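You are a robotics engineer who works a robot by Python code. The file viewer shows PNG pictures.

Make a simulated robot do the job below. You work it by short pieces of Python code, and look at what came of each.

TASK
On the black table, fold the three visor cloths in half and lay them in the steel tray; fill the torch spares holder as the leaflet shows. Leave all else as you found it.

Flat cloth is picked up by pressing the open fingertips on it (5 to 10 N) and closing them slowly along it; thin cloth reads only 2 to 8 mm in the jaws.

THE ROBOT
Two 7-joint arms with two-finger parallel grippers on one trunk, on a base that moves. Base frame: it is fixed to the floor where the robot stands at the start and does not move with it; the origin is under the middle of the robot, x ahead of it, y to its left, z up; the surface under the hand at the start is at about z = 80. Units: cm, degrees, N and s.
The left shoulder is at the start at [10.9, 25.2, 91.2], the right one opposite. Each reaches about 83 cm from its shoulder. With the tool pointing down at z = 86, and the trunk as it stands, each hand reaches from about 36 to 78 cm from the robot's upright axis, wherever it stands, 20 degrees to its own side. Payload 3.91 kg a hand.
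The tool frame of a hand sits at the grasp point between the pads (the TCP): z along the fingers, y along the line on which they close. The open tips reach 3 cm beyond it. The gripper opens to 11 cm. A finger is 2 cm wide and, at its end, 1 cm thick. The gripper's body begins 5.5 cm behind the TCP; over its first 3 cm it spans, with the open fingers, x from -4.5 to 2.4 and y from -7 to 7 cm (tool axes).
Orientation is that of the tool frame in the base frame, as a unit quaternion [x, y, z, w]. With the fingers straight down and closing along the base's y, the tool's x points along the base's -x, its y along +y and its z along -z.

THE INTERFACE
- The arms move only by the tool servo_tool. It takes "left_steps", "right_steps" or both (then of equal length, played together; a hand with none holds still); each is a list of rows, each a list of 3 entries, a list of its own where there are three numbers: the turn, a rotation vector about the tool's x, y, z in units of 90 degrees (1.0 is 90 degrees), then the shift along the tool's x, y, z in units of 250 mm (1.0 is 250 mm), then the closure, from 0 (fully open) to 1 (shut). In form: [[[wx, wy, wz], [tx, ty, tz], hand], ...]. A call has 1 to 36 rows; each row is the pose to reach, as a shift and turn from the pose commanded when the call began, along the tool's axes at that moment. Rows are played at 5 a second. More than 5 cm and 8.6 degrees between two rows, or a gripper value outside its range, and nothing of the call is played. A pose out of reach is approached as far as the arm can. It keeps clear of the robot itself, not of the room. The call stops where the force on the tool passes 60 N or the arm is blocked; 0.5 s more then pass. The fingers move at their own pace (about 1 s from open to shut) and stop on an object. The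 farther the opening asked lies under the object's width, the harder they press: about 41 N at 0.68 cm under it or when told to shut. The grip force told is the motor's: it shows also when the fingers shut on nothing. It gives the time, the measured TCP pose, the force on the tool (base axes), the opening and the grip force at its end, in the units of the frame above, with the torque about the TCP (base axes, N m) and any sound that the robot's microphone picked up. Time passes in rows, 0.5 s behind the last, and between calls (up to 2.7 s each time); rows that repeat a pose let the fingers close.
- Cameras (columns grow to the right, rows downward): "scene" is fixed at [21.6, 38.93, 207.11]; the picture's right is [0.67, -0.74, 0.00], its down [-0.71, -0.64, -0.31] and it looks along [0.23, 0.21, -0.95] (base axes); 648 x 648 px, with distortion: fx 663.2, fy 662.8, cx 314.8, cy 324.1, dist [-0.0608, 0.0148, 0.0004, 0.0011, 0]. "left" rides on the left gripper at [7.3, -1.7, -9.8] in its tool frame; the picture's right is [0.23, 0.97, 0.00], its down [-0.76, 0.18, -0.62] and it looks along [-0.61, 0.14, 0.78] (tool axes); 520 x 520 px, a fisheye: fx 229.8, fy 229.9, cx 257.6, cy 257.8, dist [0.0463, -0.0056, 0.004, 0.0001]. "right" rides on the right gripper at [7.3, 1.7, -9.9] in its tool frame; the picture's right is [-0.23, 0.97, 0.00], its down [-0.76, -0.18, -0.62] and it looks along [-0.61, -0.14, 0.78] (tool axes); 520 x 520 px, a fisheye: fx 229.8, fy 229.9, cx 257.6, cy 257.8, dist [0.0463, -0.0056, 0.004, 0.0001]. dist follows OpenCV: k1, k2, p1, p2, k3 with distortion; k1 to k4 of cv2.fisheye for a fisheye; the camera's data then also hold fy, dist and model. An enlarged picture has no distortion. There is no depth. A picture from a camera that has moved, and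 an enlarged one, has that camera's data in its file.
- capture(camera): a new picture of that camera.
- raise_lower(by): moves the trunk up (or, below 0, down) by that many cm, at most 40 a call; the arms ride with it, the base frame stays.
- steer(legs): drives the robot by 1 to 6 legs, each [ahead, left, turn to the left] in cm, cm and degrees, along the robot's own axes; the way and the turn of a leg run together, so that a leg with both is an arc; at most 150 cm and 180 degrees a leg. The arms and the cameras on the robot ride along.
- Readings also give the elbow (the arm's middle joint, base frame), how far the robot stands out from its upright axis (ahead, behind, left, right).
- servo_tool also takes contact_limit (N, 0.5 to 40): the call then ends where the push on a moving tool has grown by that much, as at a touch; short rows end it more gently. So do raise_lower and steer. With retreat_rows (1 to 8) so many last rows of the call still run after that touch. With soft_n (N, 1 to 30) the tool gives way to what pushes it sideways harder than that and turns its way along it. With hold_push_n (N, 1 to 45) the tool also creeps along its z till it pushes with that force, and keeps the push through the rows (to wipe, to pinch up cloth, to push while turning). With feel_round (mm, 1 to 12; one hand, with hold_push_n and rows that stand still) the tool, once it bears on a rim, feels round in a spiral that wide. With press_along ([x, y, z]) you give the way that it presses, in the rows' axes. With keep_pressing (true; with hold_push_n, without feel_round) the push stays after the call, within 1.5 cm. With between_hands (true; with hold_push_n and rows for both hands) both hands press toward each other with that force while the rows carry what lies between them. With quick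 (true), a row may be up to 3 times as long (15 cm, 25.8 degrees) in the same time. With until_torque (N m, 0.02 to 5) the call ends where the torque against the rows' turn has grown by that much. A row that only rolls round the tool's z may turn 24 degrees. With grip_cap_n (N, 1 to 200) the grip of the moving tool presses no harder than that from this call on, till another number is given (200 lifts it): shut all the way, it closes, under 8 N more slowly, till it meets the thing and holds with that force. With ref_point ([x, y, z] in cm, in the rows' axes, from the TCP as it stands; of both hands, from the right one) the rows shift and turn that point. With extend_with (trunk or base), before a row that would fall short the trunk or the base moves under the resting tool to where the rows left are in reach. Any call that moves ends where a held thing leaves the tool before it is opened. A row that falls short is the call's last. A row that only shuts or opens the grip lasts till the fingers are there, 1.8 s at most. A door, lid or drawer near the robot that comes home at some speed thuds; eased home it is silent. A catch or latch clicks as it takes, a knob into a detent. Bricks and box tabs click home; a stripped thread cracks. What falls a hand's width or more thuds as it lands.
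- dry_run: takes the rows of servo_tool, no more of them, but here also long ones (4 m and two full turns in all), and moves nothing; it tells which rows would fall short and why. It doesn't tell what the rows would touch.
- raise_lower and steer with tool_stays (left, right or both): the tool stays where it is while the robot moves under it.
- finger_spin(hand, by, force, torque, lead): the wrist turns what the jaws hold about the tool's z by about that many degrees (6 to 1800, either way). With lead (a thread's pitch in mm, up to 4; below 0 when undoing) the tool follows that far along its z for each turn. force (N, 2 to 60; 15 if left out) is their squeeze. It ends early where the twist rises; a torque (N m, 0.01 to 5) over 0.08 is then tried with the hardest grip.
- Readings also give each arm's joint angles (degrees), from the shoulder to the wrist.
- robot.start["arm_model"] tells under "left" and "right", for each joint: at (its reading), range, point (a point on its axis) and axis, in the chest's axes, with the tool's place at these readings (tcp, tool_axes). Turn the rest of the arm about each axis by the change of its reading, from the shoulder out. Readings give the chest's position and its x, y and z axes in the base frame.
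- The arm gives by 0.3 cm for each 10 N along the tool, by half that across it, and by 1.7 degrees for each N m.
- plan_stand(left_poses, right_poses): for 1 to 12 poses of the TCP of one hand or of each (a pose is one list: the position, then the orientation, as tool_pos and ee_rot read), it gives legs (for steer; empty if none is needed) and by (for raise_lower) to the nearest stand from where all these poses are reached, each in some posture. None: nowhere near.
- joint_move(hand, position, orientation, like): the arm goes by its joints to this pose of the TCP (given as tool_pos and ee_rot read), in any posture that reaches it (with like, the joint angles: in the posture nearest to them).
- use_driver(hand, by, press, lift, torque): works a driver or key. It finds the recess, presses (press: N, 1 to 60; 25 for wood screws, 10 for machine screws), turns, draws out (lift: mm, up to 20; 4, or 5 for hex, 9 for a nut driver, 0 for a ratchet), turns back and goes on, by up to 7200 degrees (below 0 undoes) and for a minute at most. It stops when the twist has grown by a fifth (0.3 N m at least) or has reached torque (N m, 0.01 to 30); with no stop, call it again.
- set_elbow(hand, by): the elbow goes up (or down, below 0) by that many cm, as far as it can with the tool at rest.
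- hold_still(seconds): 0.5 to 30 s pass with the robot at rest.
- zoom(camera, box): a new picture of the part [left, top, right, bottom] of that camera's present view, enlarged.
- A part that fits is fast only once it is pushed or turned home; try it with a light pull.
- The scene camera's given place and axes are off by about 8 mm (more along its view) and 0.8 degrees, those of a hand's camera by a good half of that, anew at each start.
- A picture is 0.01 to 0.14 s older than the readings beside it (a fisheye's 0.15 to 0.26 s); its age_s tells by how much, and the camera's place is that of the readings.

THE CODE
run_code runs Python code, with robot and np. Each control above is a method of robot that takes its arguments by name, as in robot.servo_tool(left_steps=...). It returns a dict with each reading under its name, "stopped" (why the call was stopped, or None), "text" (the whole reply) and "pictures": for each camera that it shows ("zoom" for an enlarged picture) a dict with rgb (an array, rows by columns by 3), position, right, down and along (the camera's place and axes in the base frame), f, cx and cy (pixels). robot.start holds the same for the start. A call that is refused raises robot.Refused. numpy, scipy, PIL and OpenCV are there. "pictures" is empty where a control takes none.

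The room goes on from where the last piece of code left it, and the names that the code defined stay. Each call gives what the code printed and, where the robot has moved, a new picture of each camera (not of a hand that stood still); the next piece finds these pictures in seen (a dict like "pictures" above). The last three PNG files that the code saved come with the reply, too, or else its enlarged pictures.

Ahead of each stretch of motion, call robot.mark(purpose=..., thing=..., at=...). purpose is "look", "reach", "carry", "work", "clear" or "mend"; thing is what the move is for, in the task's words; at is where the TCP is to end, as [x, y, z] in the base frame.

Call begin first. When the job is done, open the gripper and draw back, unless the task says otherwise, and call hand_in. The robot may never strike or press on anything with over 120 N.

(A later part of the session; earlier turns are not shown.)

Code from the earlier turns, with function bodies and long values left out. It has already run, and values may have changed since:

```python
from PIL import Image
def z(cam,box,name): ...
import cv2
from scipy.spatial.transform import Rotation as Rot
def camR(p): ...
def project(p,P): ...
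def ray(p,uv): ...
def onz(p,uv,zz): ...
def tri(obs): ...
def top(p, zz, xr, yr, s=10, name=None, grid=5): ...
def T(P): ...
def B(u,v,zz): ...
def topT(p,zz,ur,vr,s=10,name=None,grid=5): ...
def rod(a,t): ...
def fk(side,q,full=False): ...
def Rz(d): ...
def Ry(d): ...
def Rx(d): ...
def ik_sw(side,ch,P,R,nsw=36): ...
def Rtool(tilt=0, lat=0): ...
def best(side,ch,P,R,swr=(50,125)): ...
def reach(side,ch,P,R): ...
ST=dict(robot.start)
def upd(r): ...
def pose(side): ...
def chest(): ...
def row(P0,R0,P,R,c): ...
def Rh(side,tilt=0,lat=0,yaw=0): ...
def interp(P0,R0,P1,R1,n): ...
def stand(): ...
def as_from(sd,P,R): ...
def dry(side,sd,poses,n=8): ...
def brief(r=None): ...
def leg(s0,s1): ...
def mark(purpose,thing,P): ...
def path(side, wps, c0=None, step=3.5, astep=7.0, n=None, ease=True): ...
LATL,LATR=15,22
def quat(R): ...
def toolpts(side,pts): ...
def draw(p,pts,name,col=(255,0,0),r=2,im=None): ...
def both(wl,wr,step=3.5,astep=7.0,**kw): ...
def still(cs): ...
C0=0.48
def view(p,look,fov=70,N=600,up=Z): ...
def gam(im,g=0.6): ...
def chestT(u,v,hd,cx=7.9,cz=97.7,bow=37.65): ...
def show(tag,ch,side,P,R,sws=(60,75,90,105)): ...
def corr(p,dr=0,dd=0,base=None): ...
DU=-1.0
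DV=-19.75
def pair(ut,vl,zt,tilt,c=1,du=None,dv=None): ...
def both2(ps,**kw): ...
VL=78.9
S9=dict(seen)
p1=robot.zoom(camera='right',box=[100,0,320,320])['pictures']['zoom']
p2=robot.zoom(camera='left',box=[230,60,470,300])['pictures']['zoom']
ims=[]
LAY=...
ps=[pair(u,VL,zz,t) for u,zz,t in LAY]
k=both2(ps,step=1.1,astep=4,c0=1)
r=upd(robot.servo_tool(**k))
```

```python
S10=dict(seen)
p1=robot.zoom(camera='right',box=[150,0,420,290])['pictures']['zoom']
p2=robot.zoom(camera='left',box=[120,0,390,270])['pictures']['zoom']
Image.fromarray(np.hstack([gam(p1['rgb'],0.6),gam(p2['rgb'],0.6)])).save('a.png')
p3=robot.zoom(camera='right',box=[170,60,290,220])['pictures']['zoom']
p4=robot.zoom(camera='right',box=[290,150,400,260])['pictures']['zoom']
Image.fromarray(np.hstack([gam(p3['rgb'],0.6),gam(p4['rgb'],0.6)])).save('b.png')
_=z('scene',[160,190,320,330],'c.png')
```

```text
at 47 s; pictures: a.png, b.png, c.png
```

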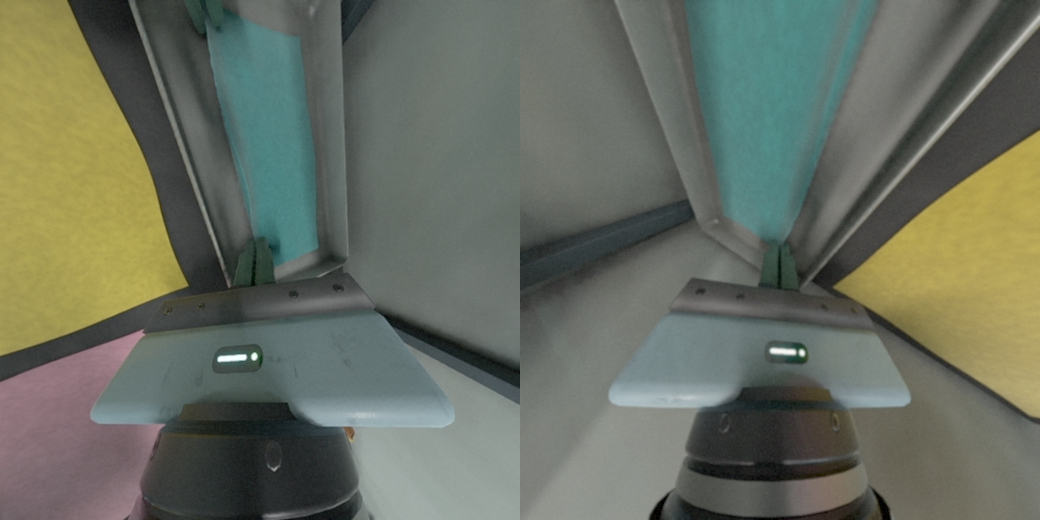

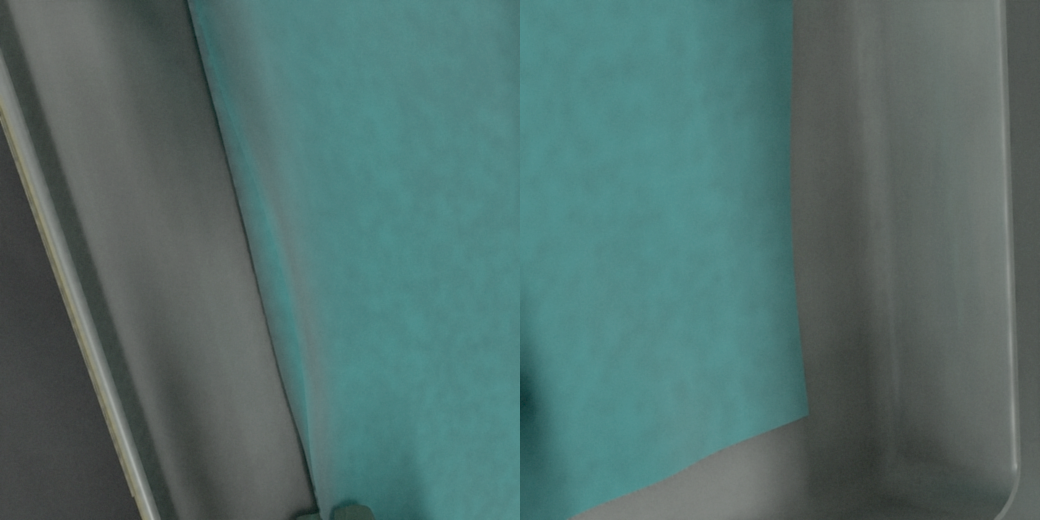

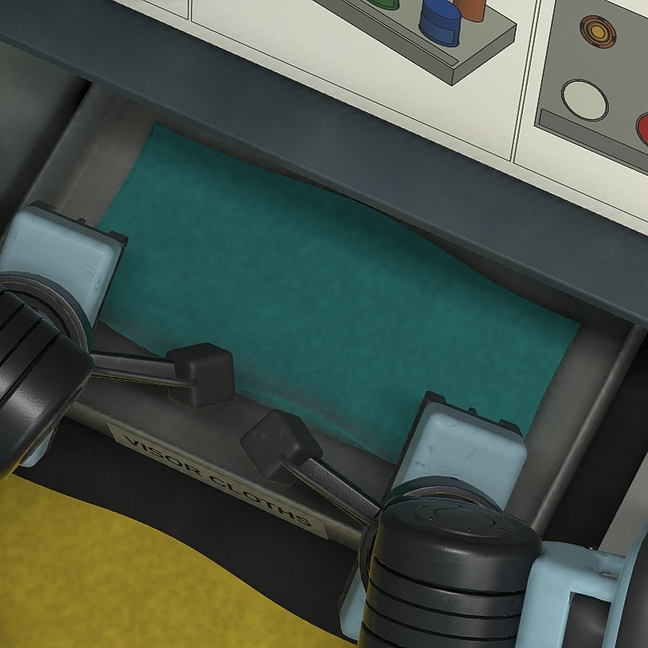

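```python
def enh(im,lo=2,hi=98):
    g=im.astype(float); a,b=np.percentile(g,[lo,hi]); return np.clip((g-a)/(b-a)*255,0,255).astype(np.uint8)
zs=robot.zoom(camera='scene',box=[180,205,305,310])['pictures']['zoom']
a=topT(zs,80.5,(62,84),(52,88),28,None,0); 
pR=robot.zoom(camera='right',box=[170,0,400,280])['pictures']['zoom']
b=topT(corr(pR,-0.25,-0.15,S10['right']),80.5,(61,83),(51,87),28,None,0)
Image.fromarray(np.vstack([enh(a),enh(b)])).save('a.png')
q=[robot.zoom(camera='right',box=bx)['pictures']['zoom']['rgb'] for bx in ([170,0,260,90],[190,70,280,160],[200,140,290,230],[270,210,370,300])]
Image.fromarray(np.vstack([np.hstack([enh(x) for x in q[:2]]),np.hstack([enh(x) for x in q[2:]])])).save('b.png')
q=[robot.zoom(camera='left',box=bx)['pictures']['zoom']['rgb'] for bx in ([280,0,370,90],[240,140,330,230],[140,150,240,250],[130,0,230,100])]
Image.fromarray(np.vstack([np.hstack([enh(x) for x in q[:2]]),np.hstack([enh(x) for x in q[2:]])])).save('c.png')
```

```text
at 47 s; pictures: a.png, b.png, c.png
```

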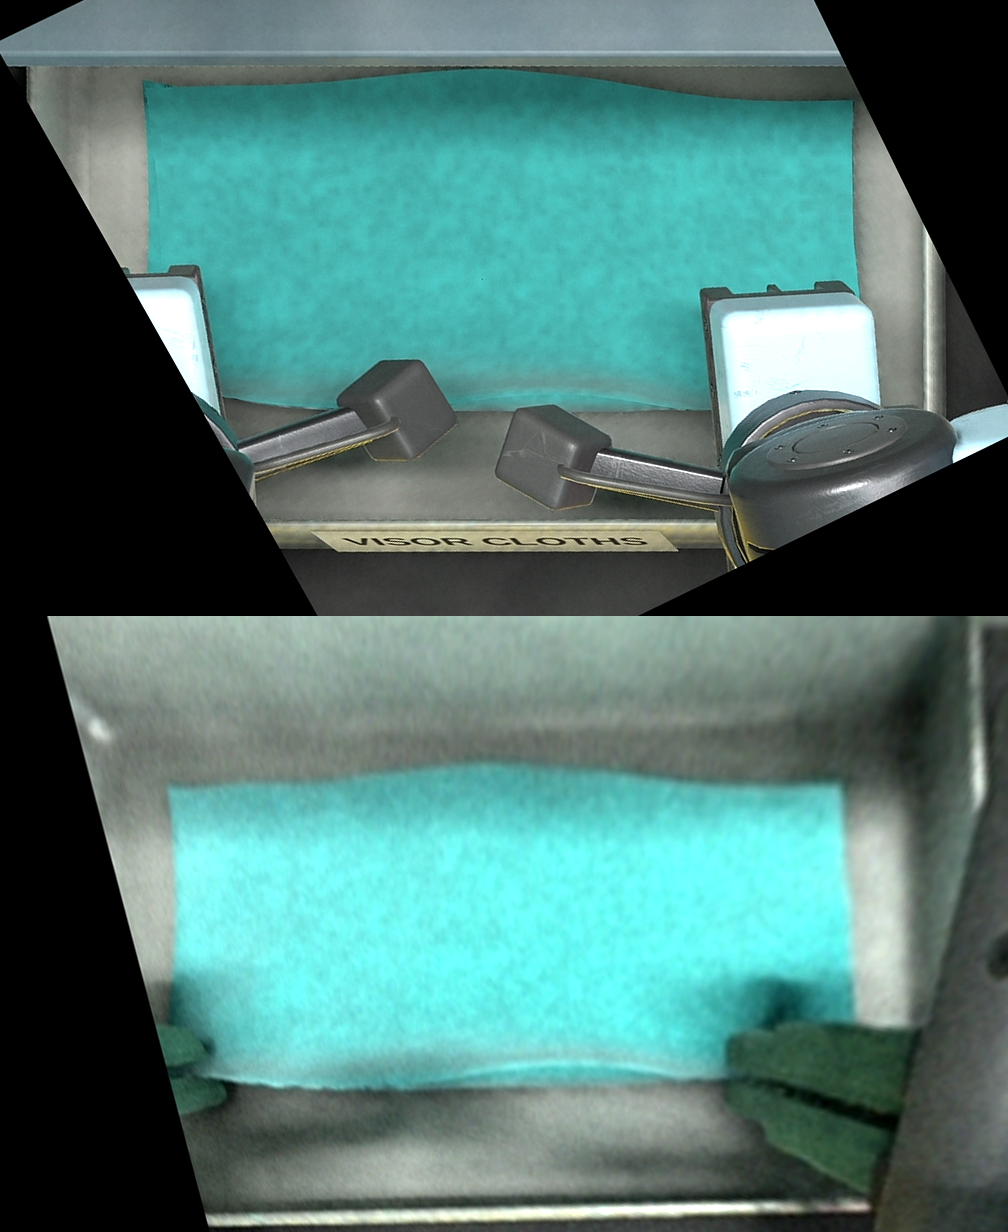

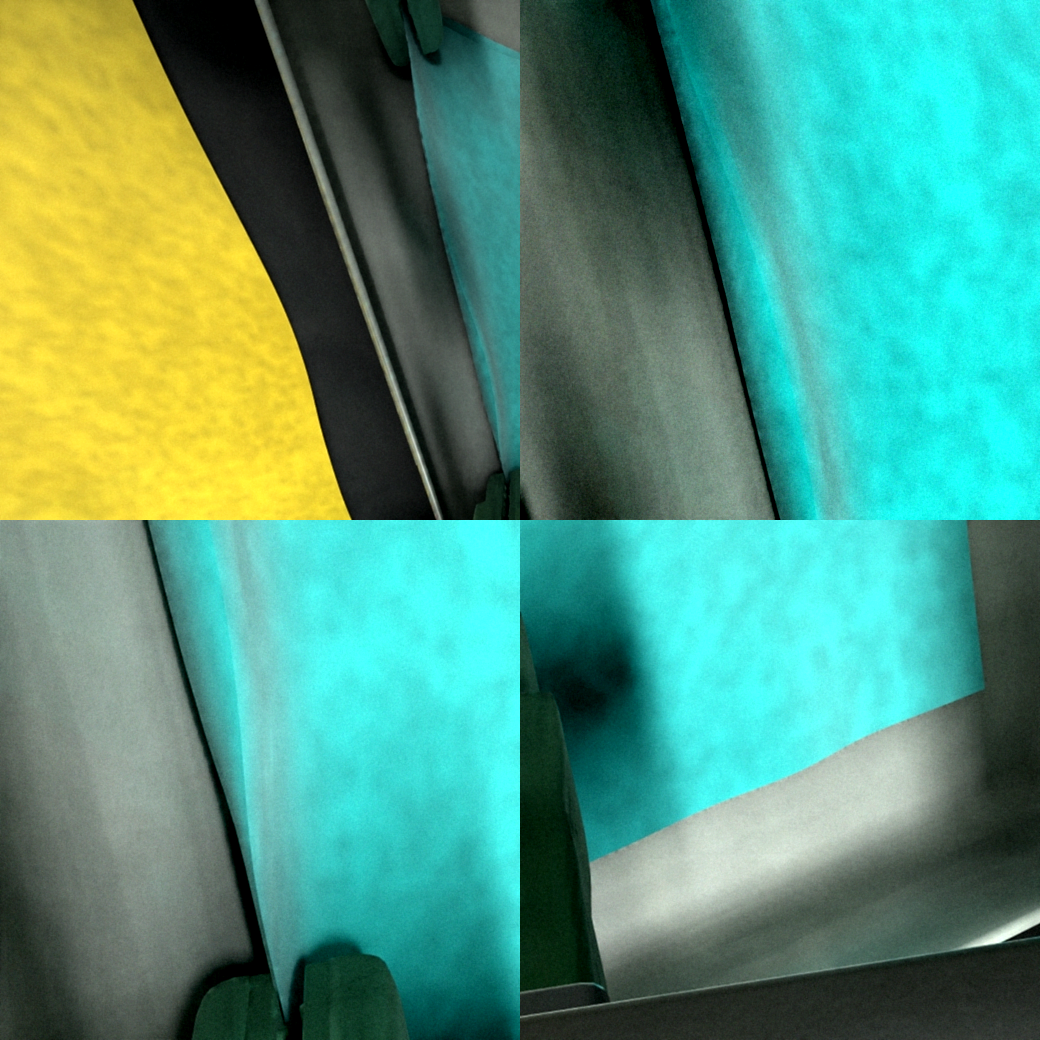

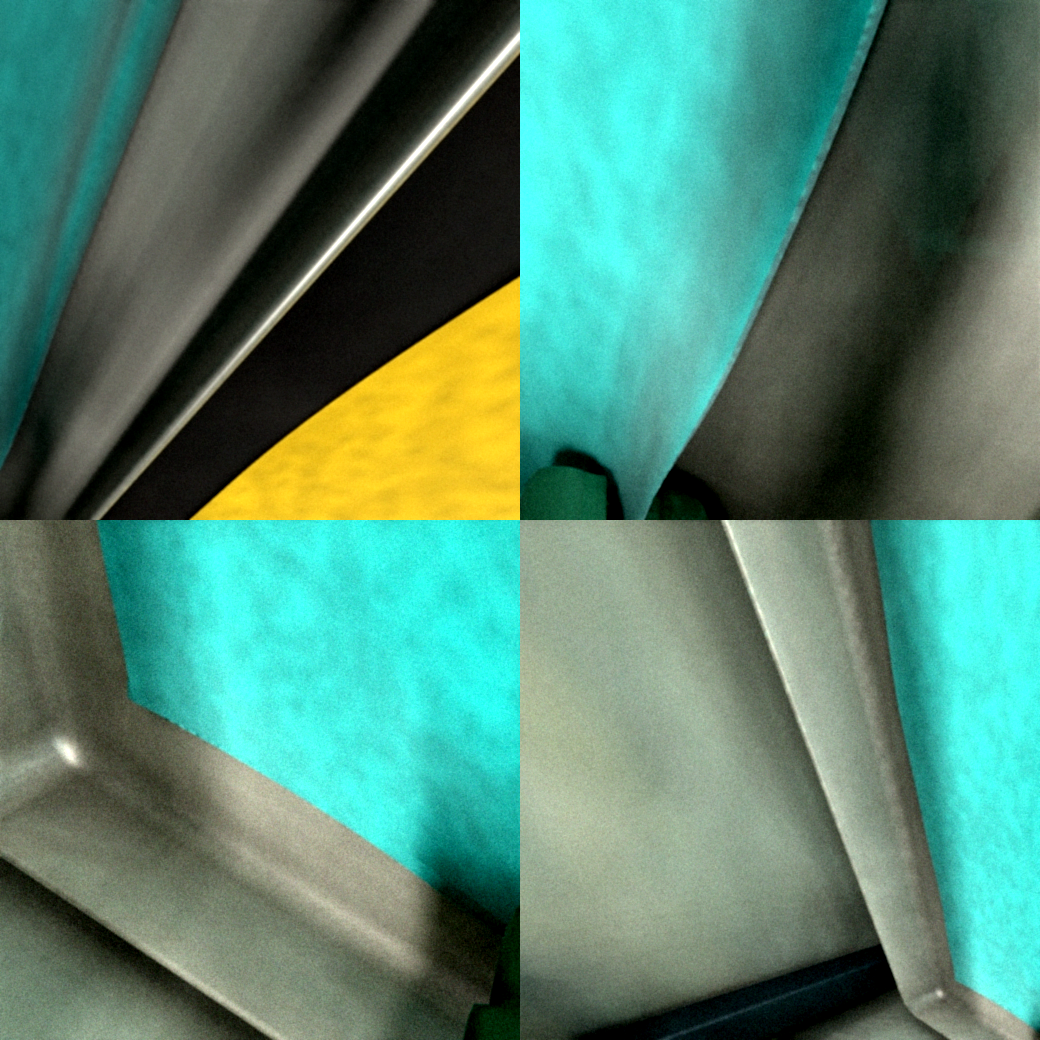

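```python
def rows_of(ps):
    k={}
    for i,s in enumerate(('left','right')):
        P0,R0=pose(s); k[s+'_steps']=[row(P0,R0,*p[i]) for p in ps]
    return k
def densify(ps,step=3.5,astep=7.0):
    out=[]
    for a,b in zip(ps[:-1],ps[1:]):
        n=1
        for i in (0,1): n=max(n,int(np.ceil(max(np.linalg.norm(np.array(b[i][0])-a[i][0])/step,np.degrees(Rot.from_matrix(a[i][1].T@b[i][1]).magnitude())/astep))))
        L=[interp(np.array(a[i][0],float),a[i][1],b[i][0],b[i][1],n) for i in (0,1)]
        out+=[tuple((L[i][j][0],L[i][j][1],a[i][2]+(b[i][2]-a[i][2])*(j+1)/n) for i in (0,1)) for j in range(n)]
    return out
def release(u,zt,nxt):
    c=0.86
    ps=[pair(u+0.3,VL,zt,28),pair(u,VL,zt,28),pair(u,VL,zt,28,c),pair(u,VL,zt,28,c),pair(u-0.3,VL,zt+0.6,28,c),pair(u-0.8,VL,zt+1.5,28,c),pair(u-1.4,VL,zt+2.8,27,c),pair(u-2.2,VL-0.6,zt+4.6,25,c)]
    return ps+densify([ps[-1]]+nxt)
PS=(3,19,28.5)
s0=stand(); d=np.array([s0[0]-PS[0],s0[1]-PS[1],0])
hov=((np.array([47.0,52.4,89])+d,Rh('left',0,LATL),C0),(np.array([46.0,32.6,89])+d,Rh('right',0,LATR),C0))
ps=release(67.6,81.5,[pair(63.5,73,88,18,0.75),hov])
k=rows_of(ps); print(len(ps),robot.dry_run(**k)['text'])
for i,s in enumerate(('left','right')): show('hov',chest(),s,hov[i][0].round(1),hov[i][1],(75,90))
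mark('clear','teal visor cloth',hov[0][0])
r=upd(robot.servo_tool(**k)); brief(r)
```

```text
16 every row is in reach
hov left [57.  54.8 89. ] reach 49.1
     75.0 [148.  17. -98.  91.  99. -98. 133.] 17 [ 33.  69. 108.]
     90.0 [ 137.   18.  -84.   91.   89. -109.  134.] 6 [ 34.  70. 102.]
hov right [56. 35. 89.] reach 34.7
     75.0 [ 156.   41. -102.  126.  -76.   63.   22.] 14 [ 64.  -2. 109.]
     90.0 [139.  41. -83. 126. -83.  77.  25.] 18 [ 66.  -1. 102.]
left P [57.05 54.82 88.96] z [ 0.    0.26 -0.97] y [-1.   -0.01 -0.  ] w 5.71 gf 0.1 F [-0.17 -0.58  0.3 ] E [ 33.1  69.2 106.6] q [146.0, 17.6, -95.7, 91.2, 96.5, -100.2, 133.6]
right P [55.85 35.08 88.99] z [-0.    0.37 -0.93] y [ 1.   -0.01 -0.  ] w 5.68 gf 0.0 F [-0.26  0.91  0.  ] E [66.3 -0.1 99.2] q [131.6, 40.0, -74.7, 125.6, -86.4, 82.7, 25.9]
stand [13.  21.4 28.5] chest [19.83 25.12 97.75] t 50.5 out [60.0, 32.0, 39.0, 52.0]
at 50 s; pictures: scene, right, left
```

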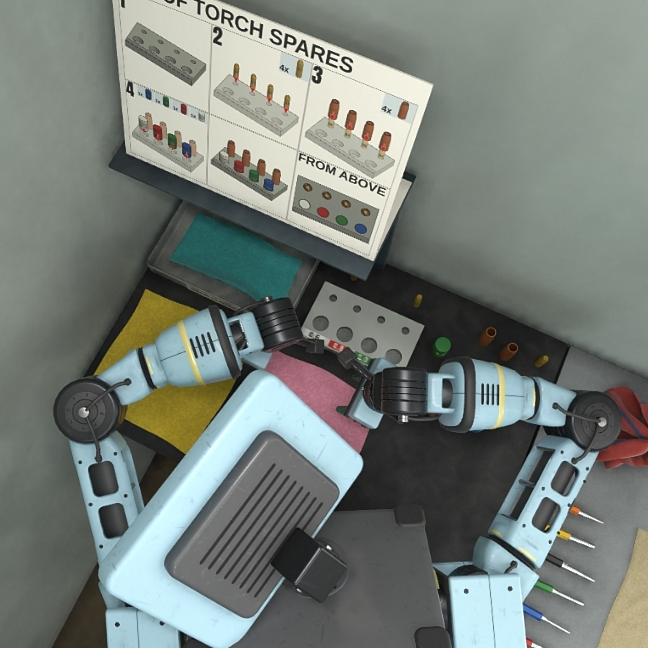

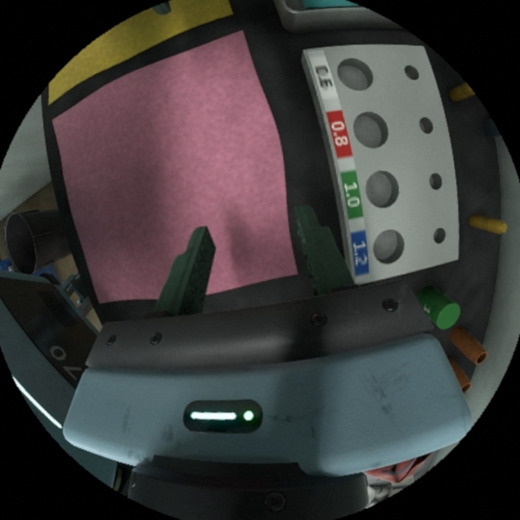

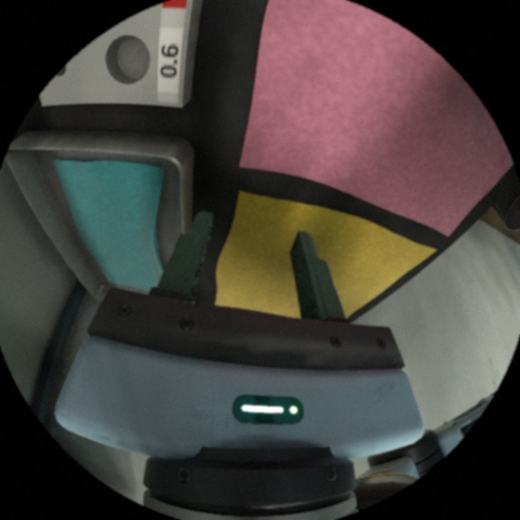

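```python
S11=dict(seen)
zs=robot.zoom(camera='scene',box=[160,200,310,320])['pictures']['zoom']
a=topT(zs,80.5,(62,84),(52,88),28,None,0); Image.fromarray(enh(a)).save('a.png')
p=robot.zoom(camera='left',box=[30,130,200,310])['pictures']['zoom']; Image.fromarray(enh(p['rgb'])).save('b.png')
H11=robot.zoom(camera='right',box=[290,30,500,300])['pictures']['zoom']; Image.fromarray(H11['rgb']).save('c.png')
ST11=dict(ST)
```

```text
at 50 s; pictures: a.png, b.png, c.png
```

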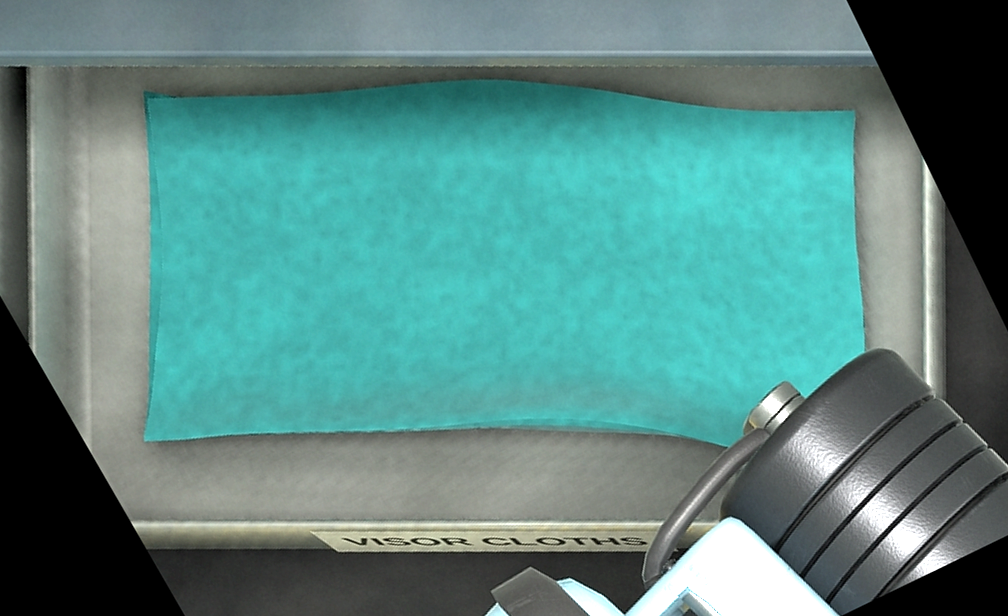

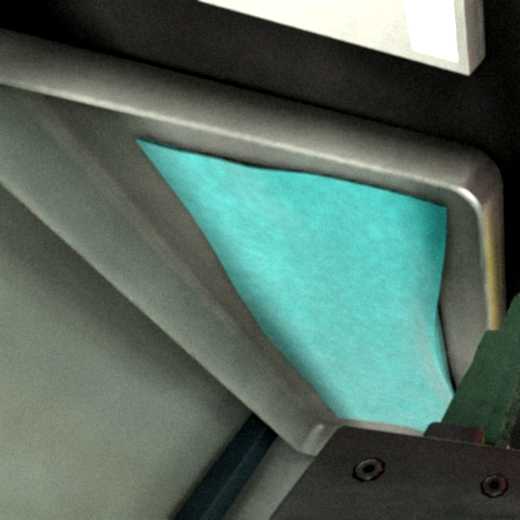

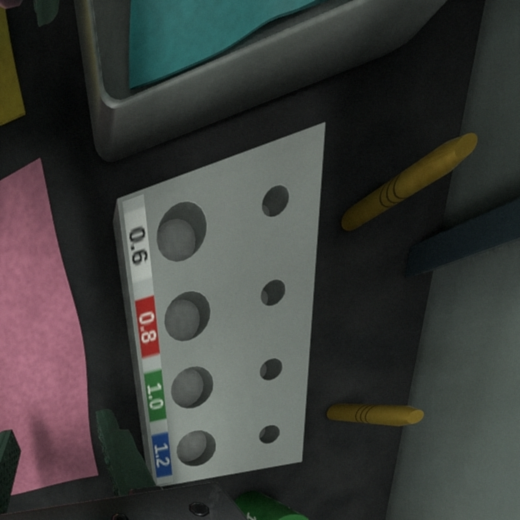

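```python
mark('reach','pink visor cloth',[47.0,52.4,89])
r=upd(robot.steer(legs=[leg(stand(),PS)])); brief(r)
def cloth_measure(hue,vr,names=('b.png','c.png')):
    out={}
    for side,c,nm in (('left',(0.05,-0.45),names[0]),('right',(-0.3,-0.15),names[1])):
        p=robot.capture(camera=side)['pictures'][side]; out[side+'_pic']=p
        im=topT(corr(p,*c),80.15,(30,66),vr,20,nm,2)
        hsv=cv2.cvtColor(im,cv2.COLOR_RGB2HSV).astype(int); m=(np.abs((hsv[...,0]-hue+90)%180-90)<12)&(hsv[...,1]>60)&(hsv[...,2]>60)
        m=cv2.morphologyEx(m.astype(np.uint8),cv2.MORPH_OPEN,np.ones((5,5)))
        n,lab,stt,_=cv2.connectedComponentsWithStats(m); m=lab==1+np.argmax(stt[1:,4])
        cols=np.where(m.any(0))[0]; v_hi,v_lo=vr[1]-cols[0]/20,vr[1]-cols[-1]/20
        print(side,'v range',v_lo,v_hi)
        for vv in (v_hi-np.array([1.5,3,5,8]) if side=='left' else v_lo+np.array([1.5,3,5,8])):
            ii=np.where(m[:,int((vr[1]-vv)*20)])[0]; print('   v',round(vv,1),'u',66-ii[-1]/20,66-ii[0]/20,'mid',round(66-(ii[0]+ii[-1])/40,2))
        for uu in (37,41,54,58):
            jj=np.where(m[int((66-uu)*20)])[0]; print('   u',uu,'edge v',vr[1]-(jj[0] if side=='left' else jj[-1])/20)
    return out
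S12=cloth_measure(170,(24,60))
```

```text
left P [47.06 52.3  89.04] z [ 0.    0.26 -0.97] y [-1.   -0.01 -0.  ] w 5.71 gf 0.1 F [-0.02 -0.41  0.  ] E [ 23.1  66.7 106.6] q [146.0, 17.6, -95.6, 91.2, 96.5, -100.2, 133.6]
right P [45.89 32.6  89.02] z [ 0.    0.37 -0.93] y [ 1.   -0.01 -0.  ] w 5.68 gf 0.1 F [0.03 0.1  0.1 ] E [56.3 -2.6 99.3] q [131.6, 40.0, -74.7, 125.5, -86.2, 82.8, 25.8]
stand [ 3.  18.8 28.6] chest [ 9.81 22.64 97.78] t 51.9 out [60.0, 32.0, 39.0, 52.0]
left v range 38.8 55.9
   v 54.4 u 34.55 59.15 mid 46.85
   v 52.9 u 34.8 59.1 mid 46.95
   v 50.9 u 35.0 59.15 mid 47.08
   v 47.9 u 34.95 59.35 mid 47.15
   u 37 edge v 55.7
   u 41 edge v 55.7
   u 54 edge v 55.05
   u 58 edge v 55.55
right v range 29.8 55.35
   v 31.3 u 32.55 57.55 mid 45.05
   v 32.8 u 32.75 57.5 mid 45.12
   v 34.8 u 33.0 57.5 mid 45.25
   v 37.8 u 33.2 57.85 mid 45.52
   u 37 edge v 32.0
   u 41 edge v 30.3
   u 54 edge v 30.25
   u 58 edge v 38.65
at 52 s; pictures: scene, right, left, b.png, c.png
```

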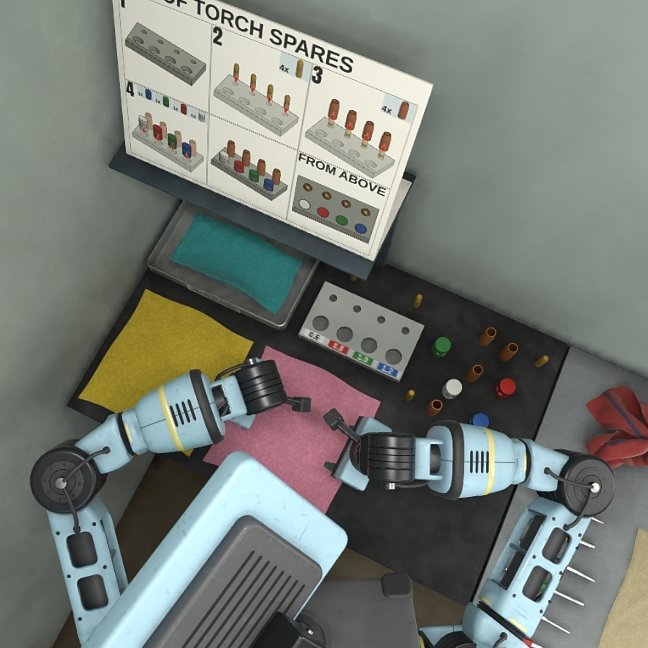

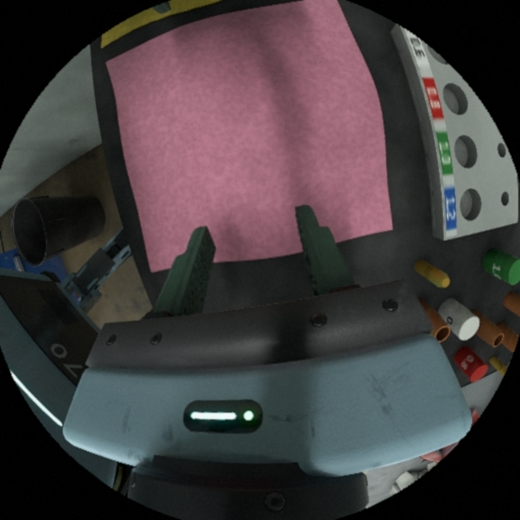

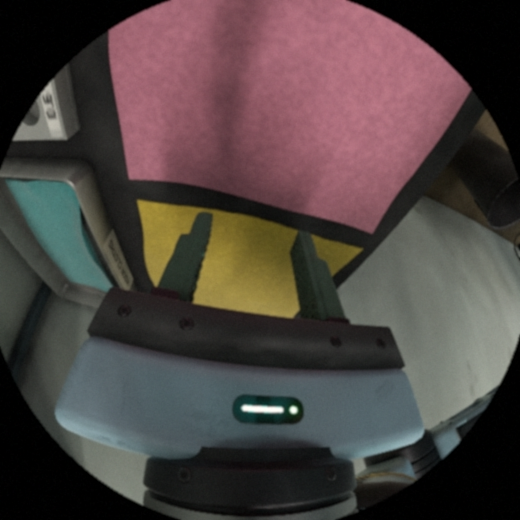

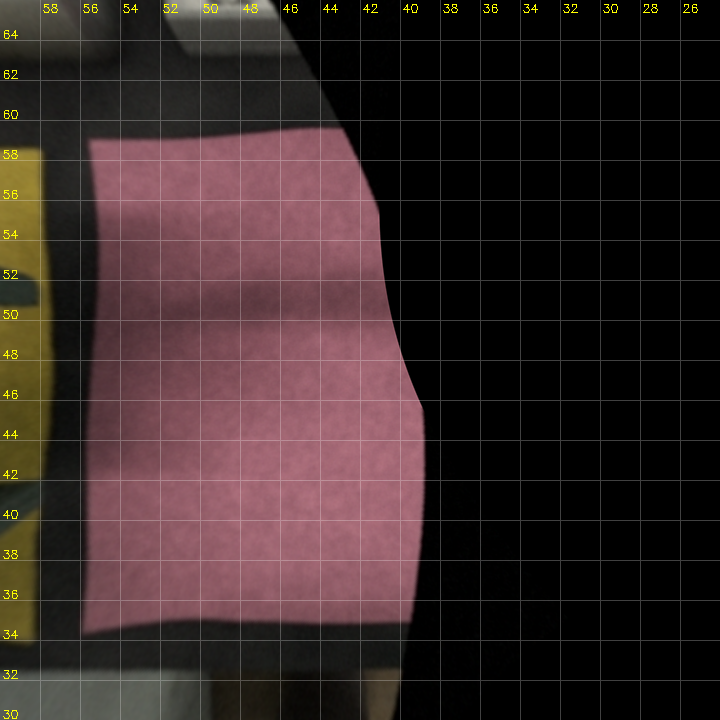

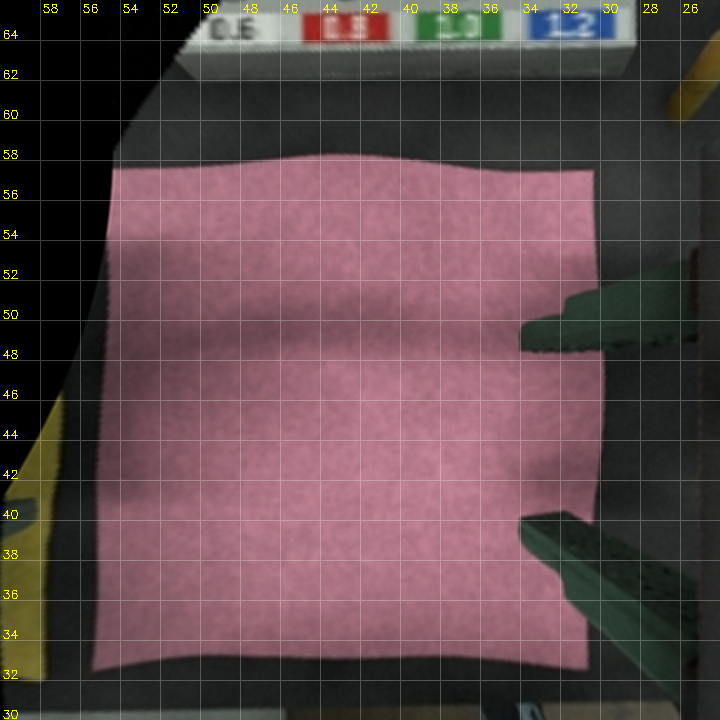

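```python
CORR={'left':(0.05,-0.45),'right':(0.3,-0.15)}
def pinch(name,pl,pr):
    mark('reach',name,[pl[0],pl[1],83.4])
    k=both([([pl[0],pl[1],83.85],Rh('left',0,LATL),C0)],[([pr[0],pr[1],83.85],Rh('right',0,LATR),C0)],step=1.2)
    r=upd(robot.servo_tool(**k))
    if r['stopped']: brief(r); return
    mark('work',name,[pl[0],pl[1],83.3])
    cs=[C0]*4+list(np.linspace(C0,1,11)[1:])+[1,1]
    r=upd(robot.servo_tool(left_steps=still(cs),right_steps=still(cs),hold_push_n=7)); brief(r)
pinch('pink visor cloth',(46.95,52.5),(45.7,32.45))
a=topT(corr(robot.capture(camera='left')['pictures']['left'],*CORR['left']),80.15,(30,66),(24,60),14,None,0)
b=topT(corr(robot.capture(camera='right')['pictures']['right'],*CORR['right']),80.15,(30,66),(24,60),14,None,0)
Image.fromarray(np.hstack([a,b])).save('a.png')
```

```text
left P [46.89 52.58 83.43] z [ 0.    0.26 -0.97] y [-1.  0. -0.] w 0.23 gf 41.2 F [-0.15 -0.16  6.  ] E [ 23.3  67.6 103.4] q [140.5, 18.7, -97.7, 94.2, 91.2, -96.3, 135.5]
right P [45.59 32.82 83.42] z [-0.    0.38 -0.92] y [ 1.  0. -0.] w 0.2 gf 41.1 F [-1.9  -0.07  8.1 ] E [56.3 -2.9 95.9] q [124.9, 40.8, -78.3, 128.2, -94.9, 78.8, 26.1]
stand [ 2.9 18.7 28.6] chest [ 9.75 22.61 97.78] t 58.9 out [60.0, 32.0, 40.0, 52.0]
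at 59 s; pictures: scene, right, left, a.png
```

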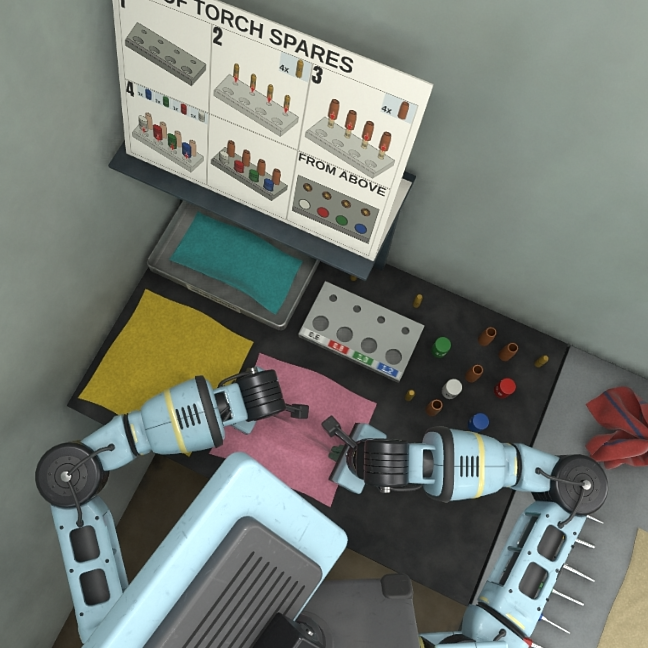

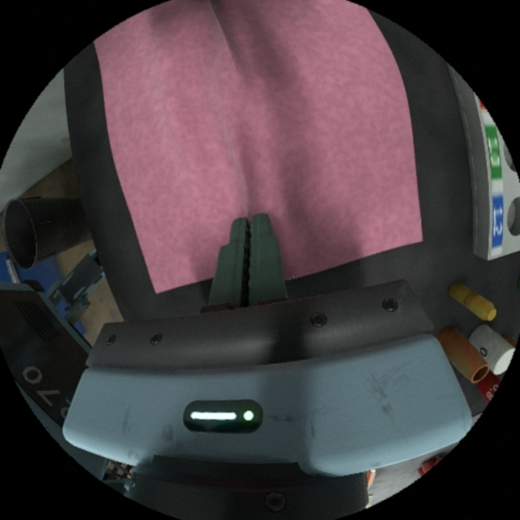

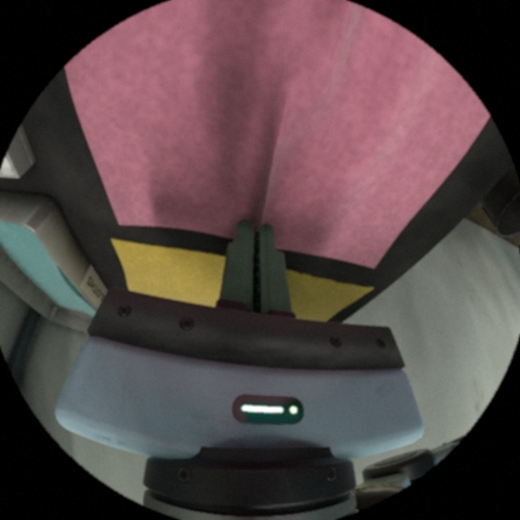

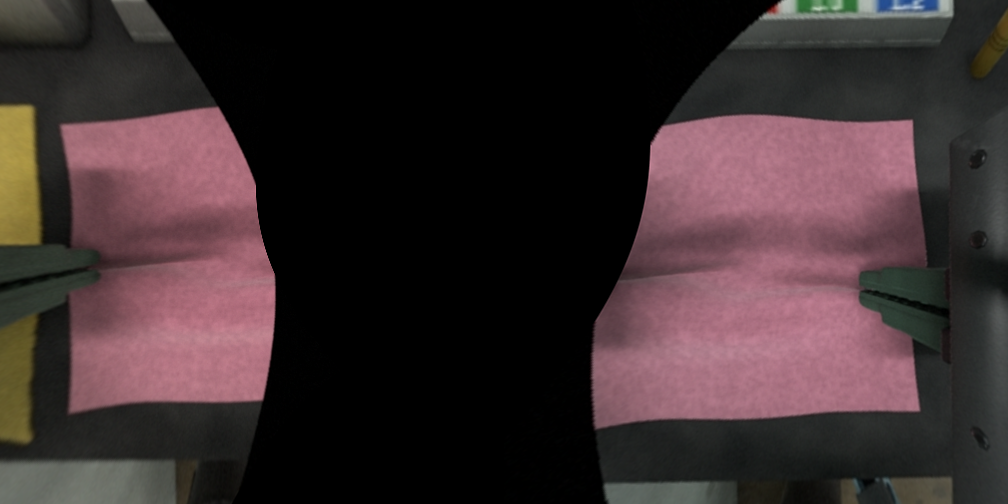

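```python
S13=dict(seen)
q=[robot.zoom(camera='right',box=bx)['pictures']['zoom']['rgb'] for bx in ([130,150,290,310],[240,130,440,300])]+[robot.zoom(camera='right',box=[90,0,330,200])['pictures']['zoom']['rgb'],robot.zoom(camera='left',box=[180,90,400,290])['pictures']['zoom']['rgb']]
Image.fromarray(np.vstack([np.hstack([enh(x) for x in q[:2]]),np.hstack([enh(x) for x in q[2:]])])).save('a.png')
zs=robot.zoom(camera='scene',box=[270,370,400,520])['pictures']['zoom']
Image.fromarray(enh(topT(zs,80.15,(32,64),(26,54),26,None,2))).save('b.png')
```

```text
at 59 s; pictures: a.png, b.png
```

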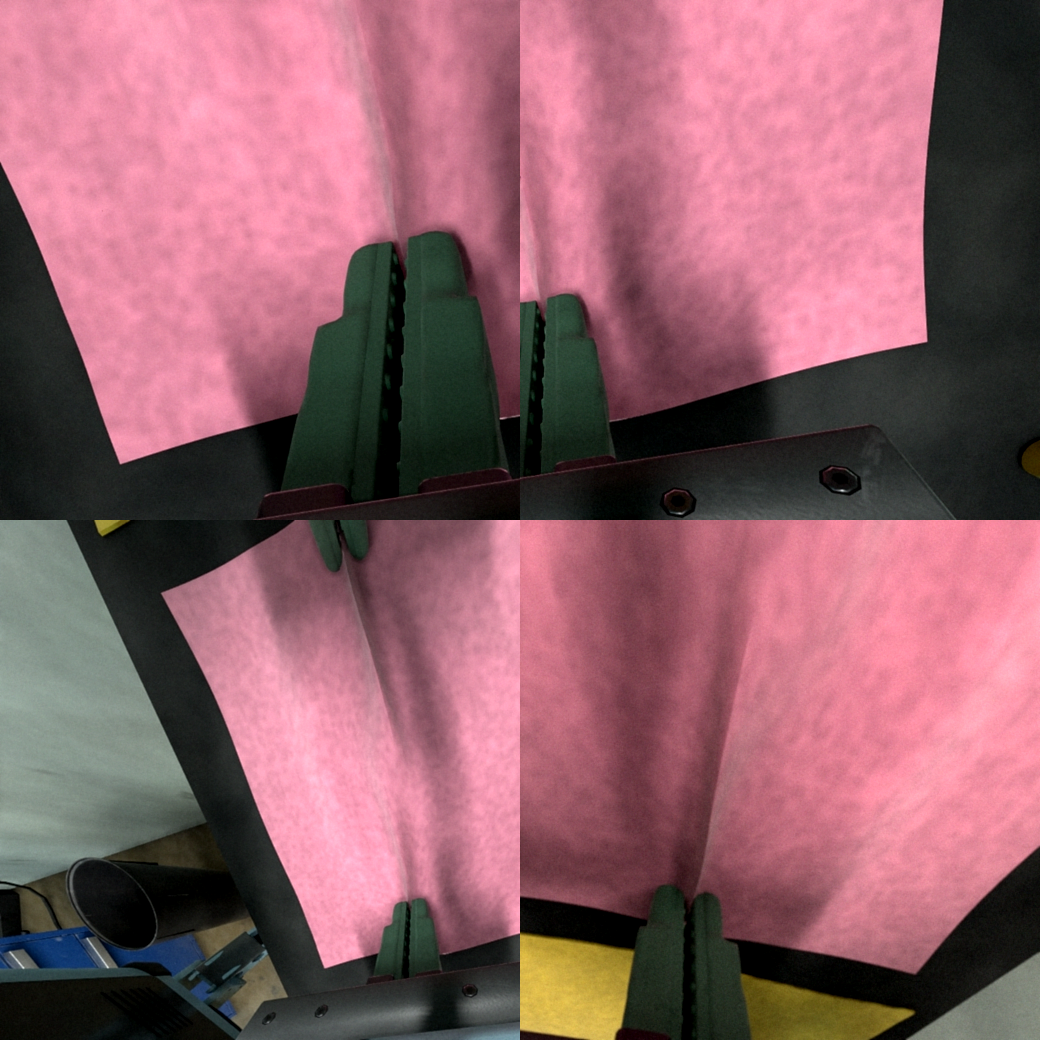

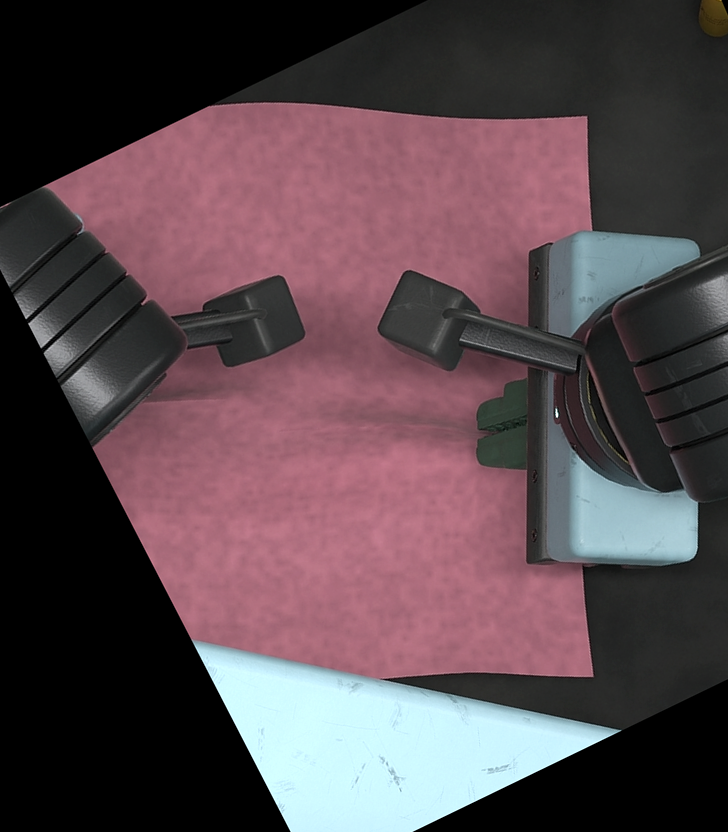

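```python
print('torque',T(ST['left_torque']),T(ST['right_torque']), 'hover', T(ST11['left_torque']),T(ST11['right_torque']))
mark('mend','pink visor cloth',pose('right')[0])
cs=list(np.linspace(1,C0,10)[1:])+[C0]*3
r=upd(robot.servo_tool(right_steps=still(cs),hold_push_n=8)); brief(r); print('torque',T(ST['right_torque']),r.get('right_mean force'))
def halves(side,hue,vr,name=None):
    p=robot.capture(camera=side)['pictures'][side]
    im=topT(corr(p,*CORR[side]),80.15,(30,66),vr,20,name,2)
    hsv=cv2.cvtColor(im,cv2.COLOR_RGB2HSV).astype(int); m=(np.abs((hsv[...,0]-hue+90)%180-90)<12)&(hsv[...,1]>60)&(hsv[...,2]>60)
    m=cv2.morphologyEx(m.astype(np.uint8),cv2.MORPH_OPEN,np.ones((5,5)))
    n,lab,stt,_=cv2.connectedComponentsWithStats(m); m=lab==1+np.argmax(stt[1:,4]); P=pose(side)[0]
    for dv in (0,2,5):
        vv=P[1]+(dv if side=='right' else -dv); ii=np.where(m[:,int((vr[1]-vv)*20)])[0]
        print(side,'v',round(vv,1),'near',round(P[0]-(66-ii[-1]/20),2),'far',round(66-ii[0]/20-P[0],2))
halves('right',170,(24,60),'a.png')
```

```text
torque [ 0.01 -0.   -0.04] [0.08 0.04 0.01] hover [ 0.05 -0.02 -0.04] [-0.1  -0.03  0.  ]
left P [46.9  52.59 83.43] z [ 0.    0.26 -0.97] y [-1.  0. -0.] w 0.23 gf 40.4 F [-0.45  0.24  6.1 ] E [ 23.3  67.6 103.4] q [140.5, 18.7, -97.7, 94.3, 91.2, -96.3, 135.5]
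right P [45.78 32.79 83.4 ] z [-0.    0.38 -0.92] y [ 1.  0. -0.] w 5.65 gf 0.2 F [2.05 0.23 7.9 ] E [56.4 -3.1 95.8] q [124.8, 40.9, -78.1, 128.1, -95.2, 78.9, 26.0]
stand [ 2.9 18.7 28.6] chest [ 9.77 22.62 97.78] t 63.7 out [60.0, 32.0, 40.0, 52.0]
torque [ 0.06  0.02 -0.08] [1.99, 0.9, 8.49]
right v 32.8 near 10.68 far 12.27
right v 34.8 near 10.38 far 12.12
right v 37.8 near 9.78 far 12.27
at 64 s; pictures: scene, right, a.png
```

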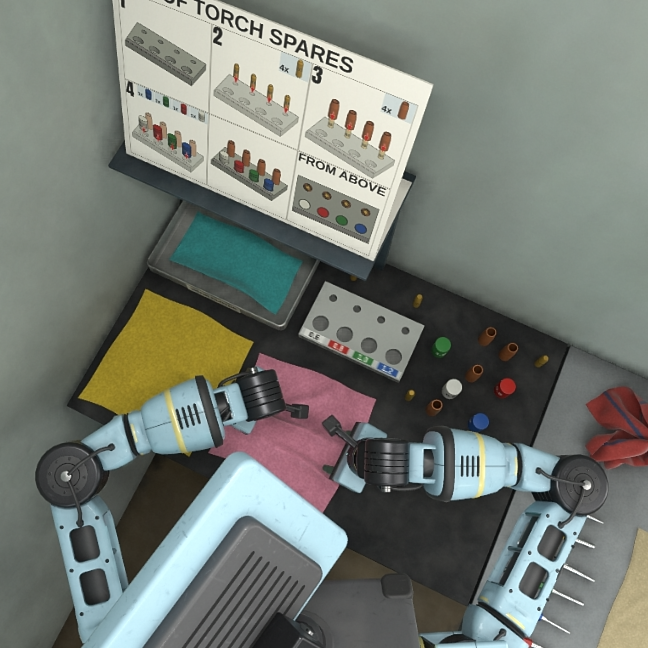

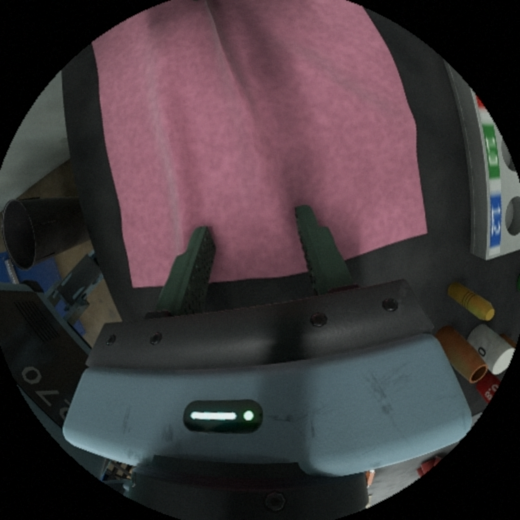

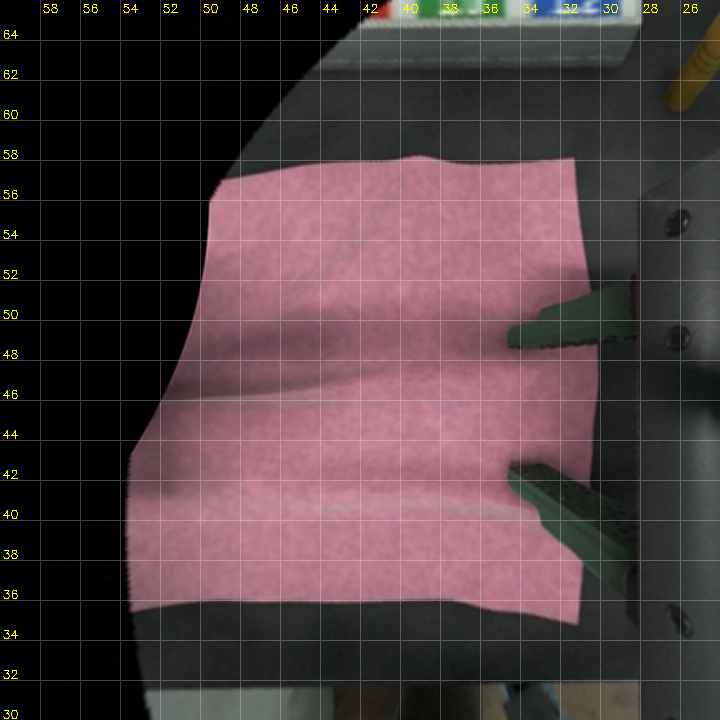

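```python
P0,R0=pose('right'); print(np.round(R0[:,1],4))
Rn=Ry(0.5)@R0
cs=[C0]*3+list(np.linspace(C0,1,13)[1:])+[1,1]
mark('mend','pink visor cloth',P0)
r=upd(robot.servo_tool(right_steps=[row(P0,R0,P0,Rn,c) for c in cs],hold_push_n=8)); brief(r); print('torque',T(ST['right_torque']),r.get('right_mean force'),np.round(pose('right')[1][:,1],4))
halves('right',170,(24,60),'a.png'); halves('left',170,(24,60),'b.png')
```

```text
[ 1.  0. -0.]
left P [46.89 52.58 83.44] z [ 0.    0.26 -0.97] y [-1.  0. -0.] w 0.23 gf 40.9 F [0.28 0.23 5.  ] E [ 23.3  67.6 103.4] q [140.5, 18.7, -97.7, 94.3, 91.2, -96.3, 135.5]
right P [45.68 32.81 83.38] z [-0.01  0.38 -0.92] y [ 1.   -0.   -0.01] w 0.26 gf 41.1 F [-0.65  1.34 10.2 ] E [56.3 -2.9 95.6] q [124.3, 40.9, -77.7, 128.0, -95.0, 78.9, 26.2]
stand [ 2.9 18.7 28.6] chest [ 9.75 22.62 97.78] t 69.7 out [60.0, 32.0, 40.0, 52.0]
torque [0.02 0.04 0.01] [0.94, 0.51, 8.63] [ 1.   -0.   -0.01]
right v 32.8 near 9.03 far 10.12
right v 34.8 near 9.03 far 10.32
right v 37.8 near 9.08 far 10.82
left v 52.6 near 9.94 far 10.56
left v 50.6 near 9.64 far 10.51
left v 47.6 near 9.54 far 10.66
at 70 s; pictures: scene, right, a.png, b.png
```

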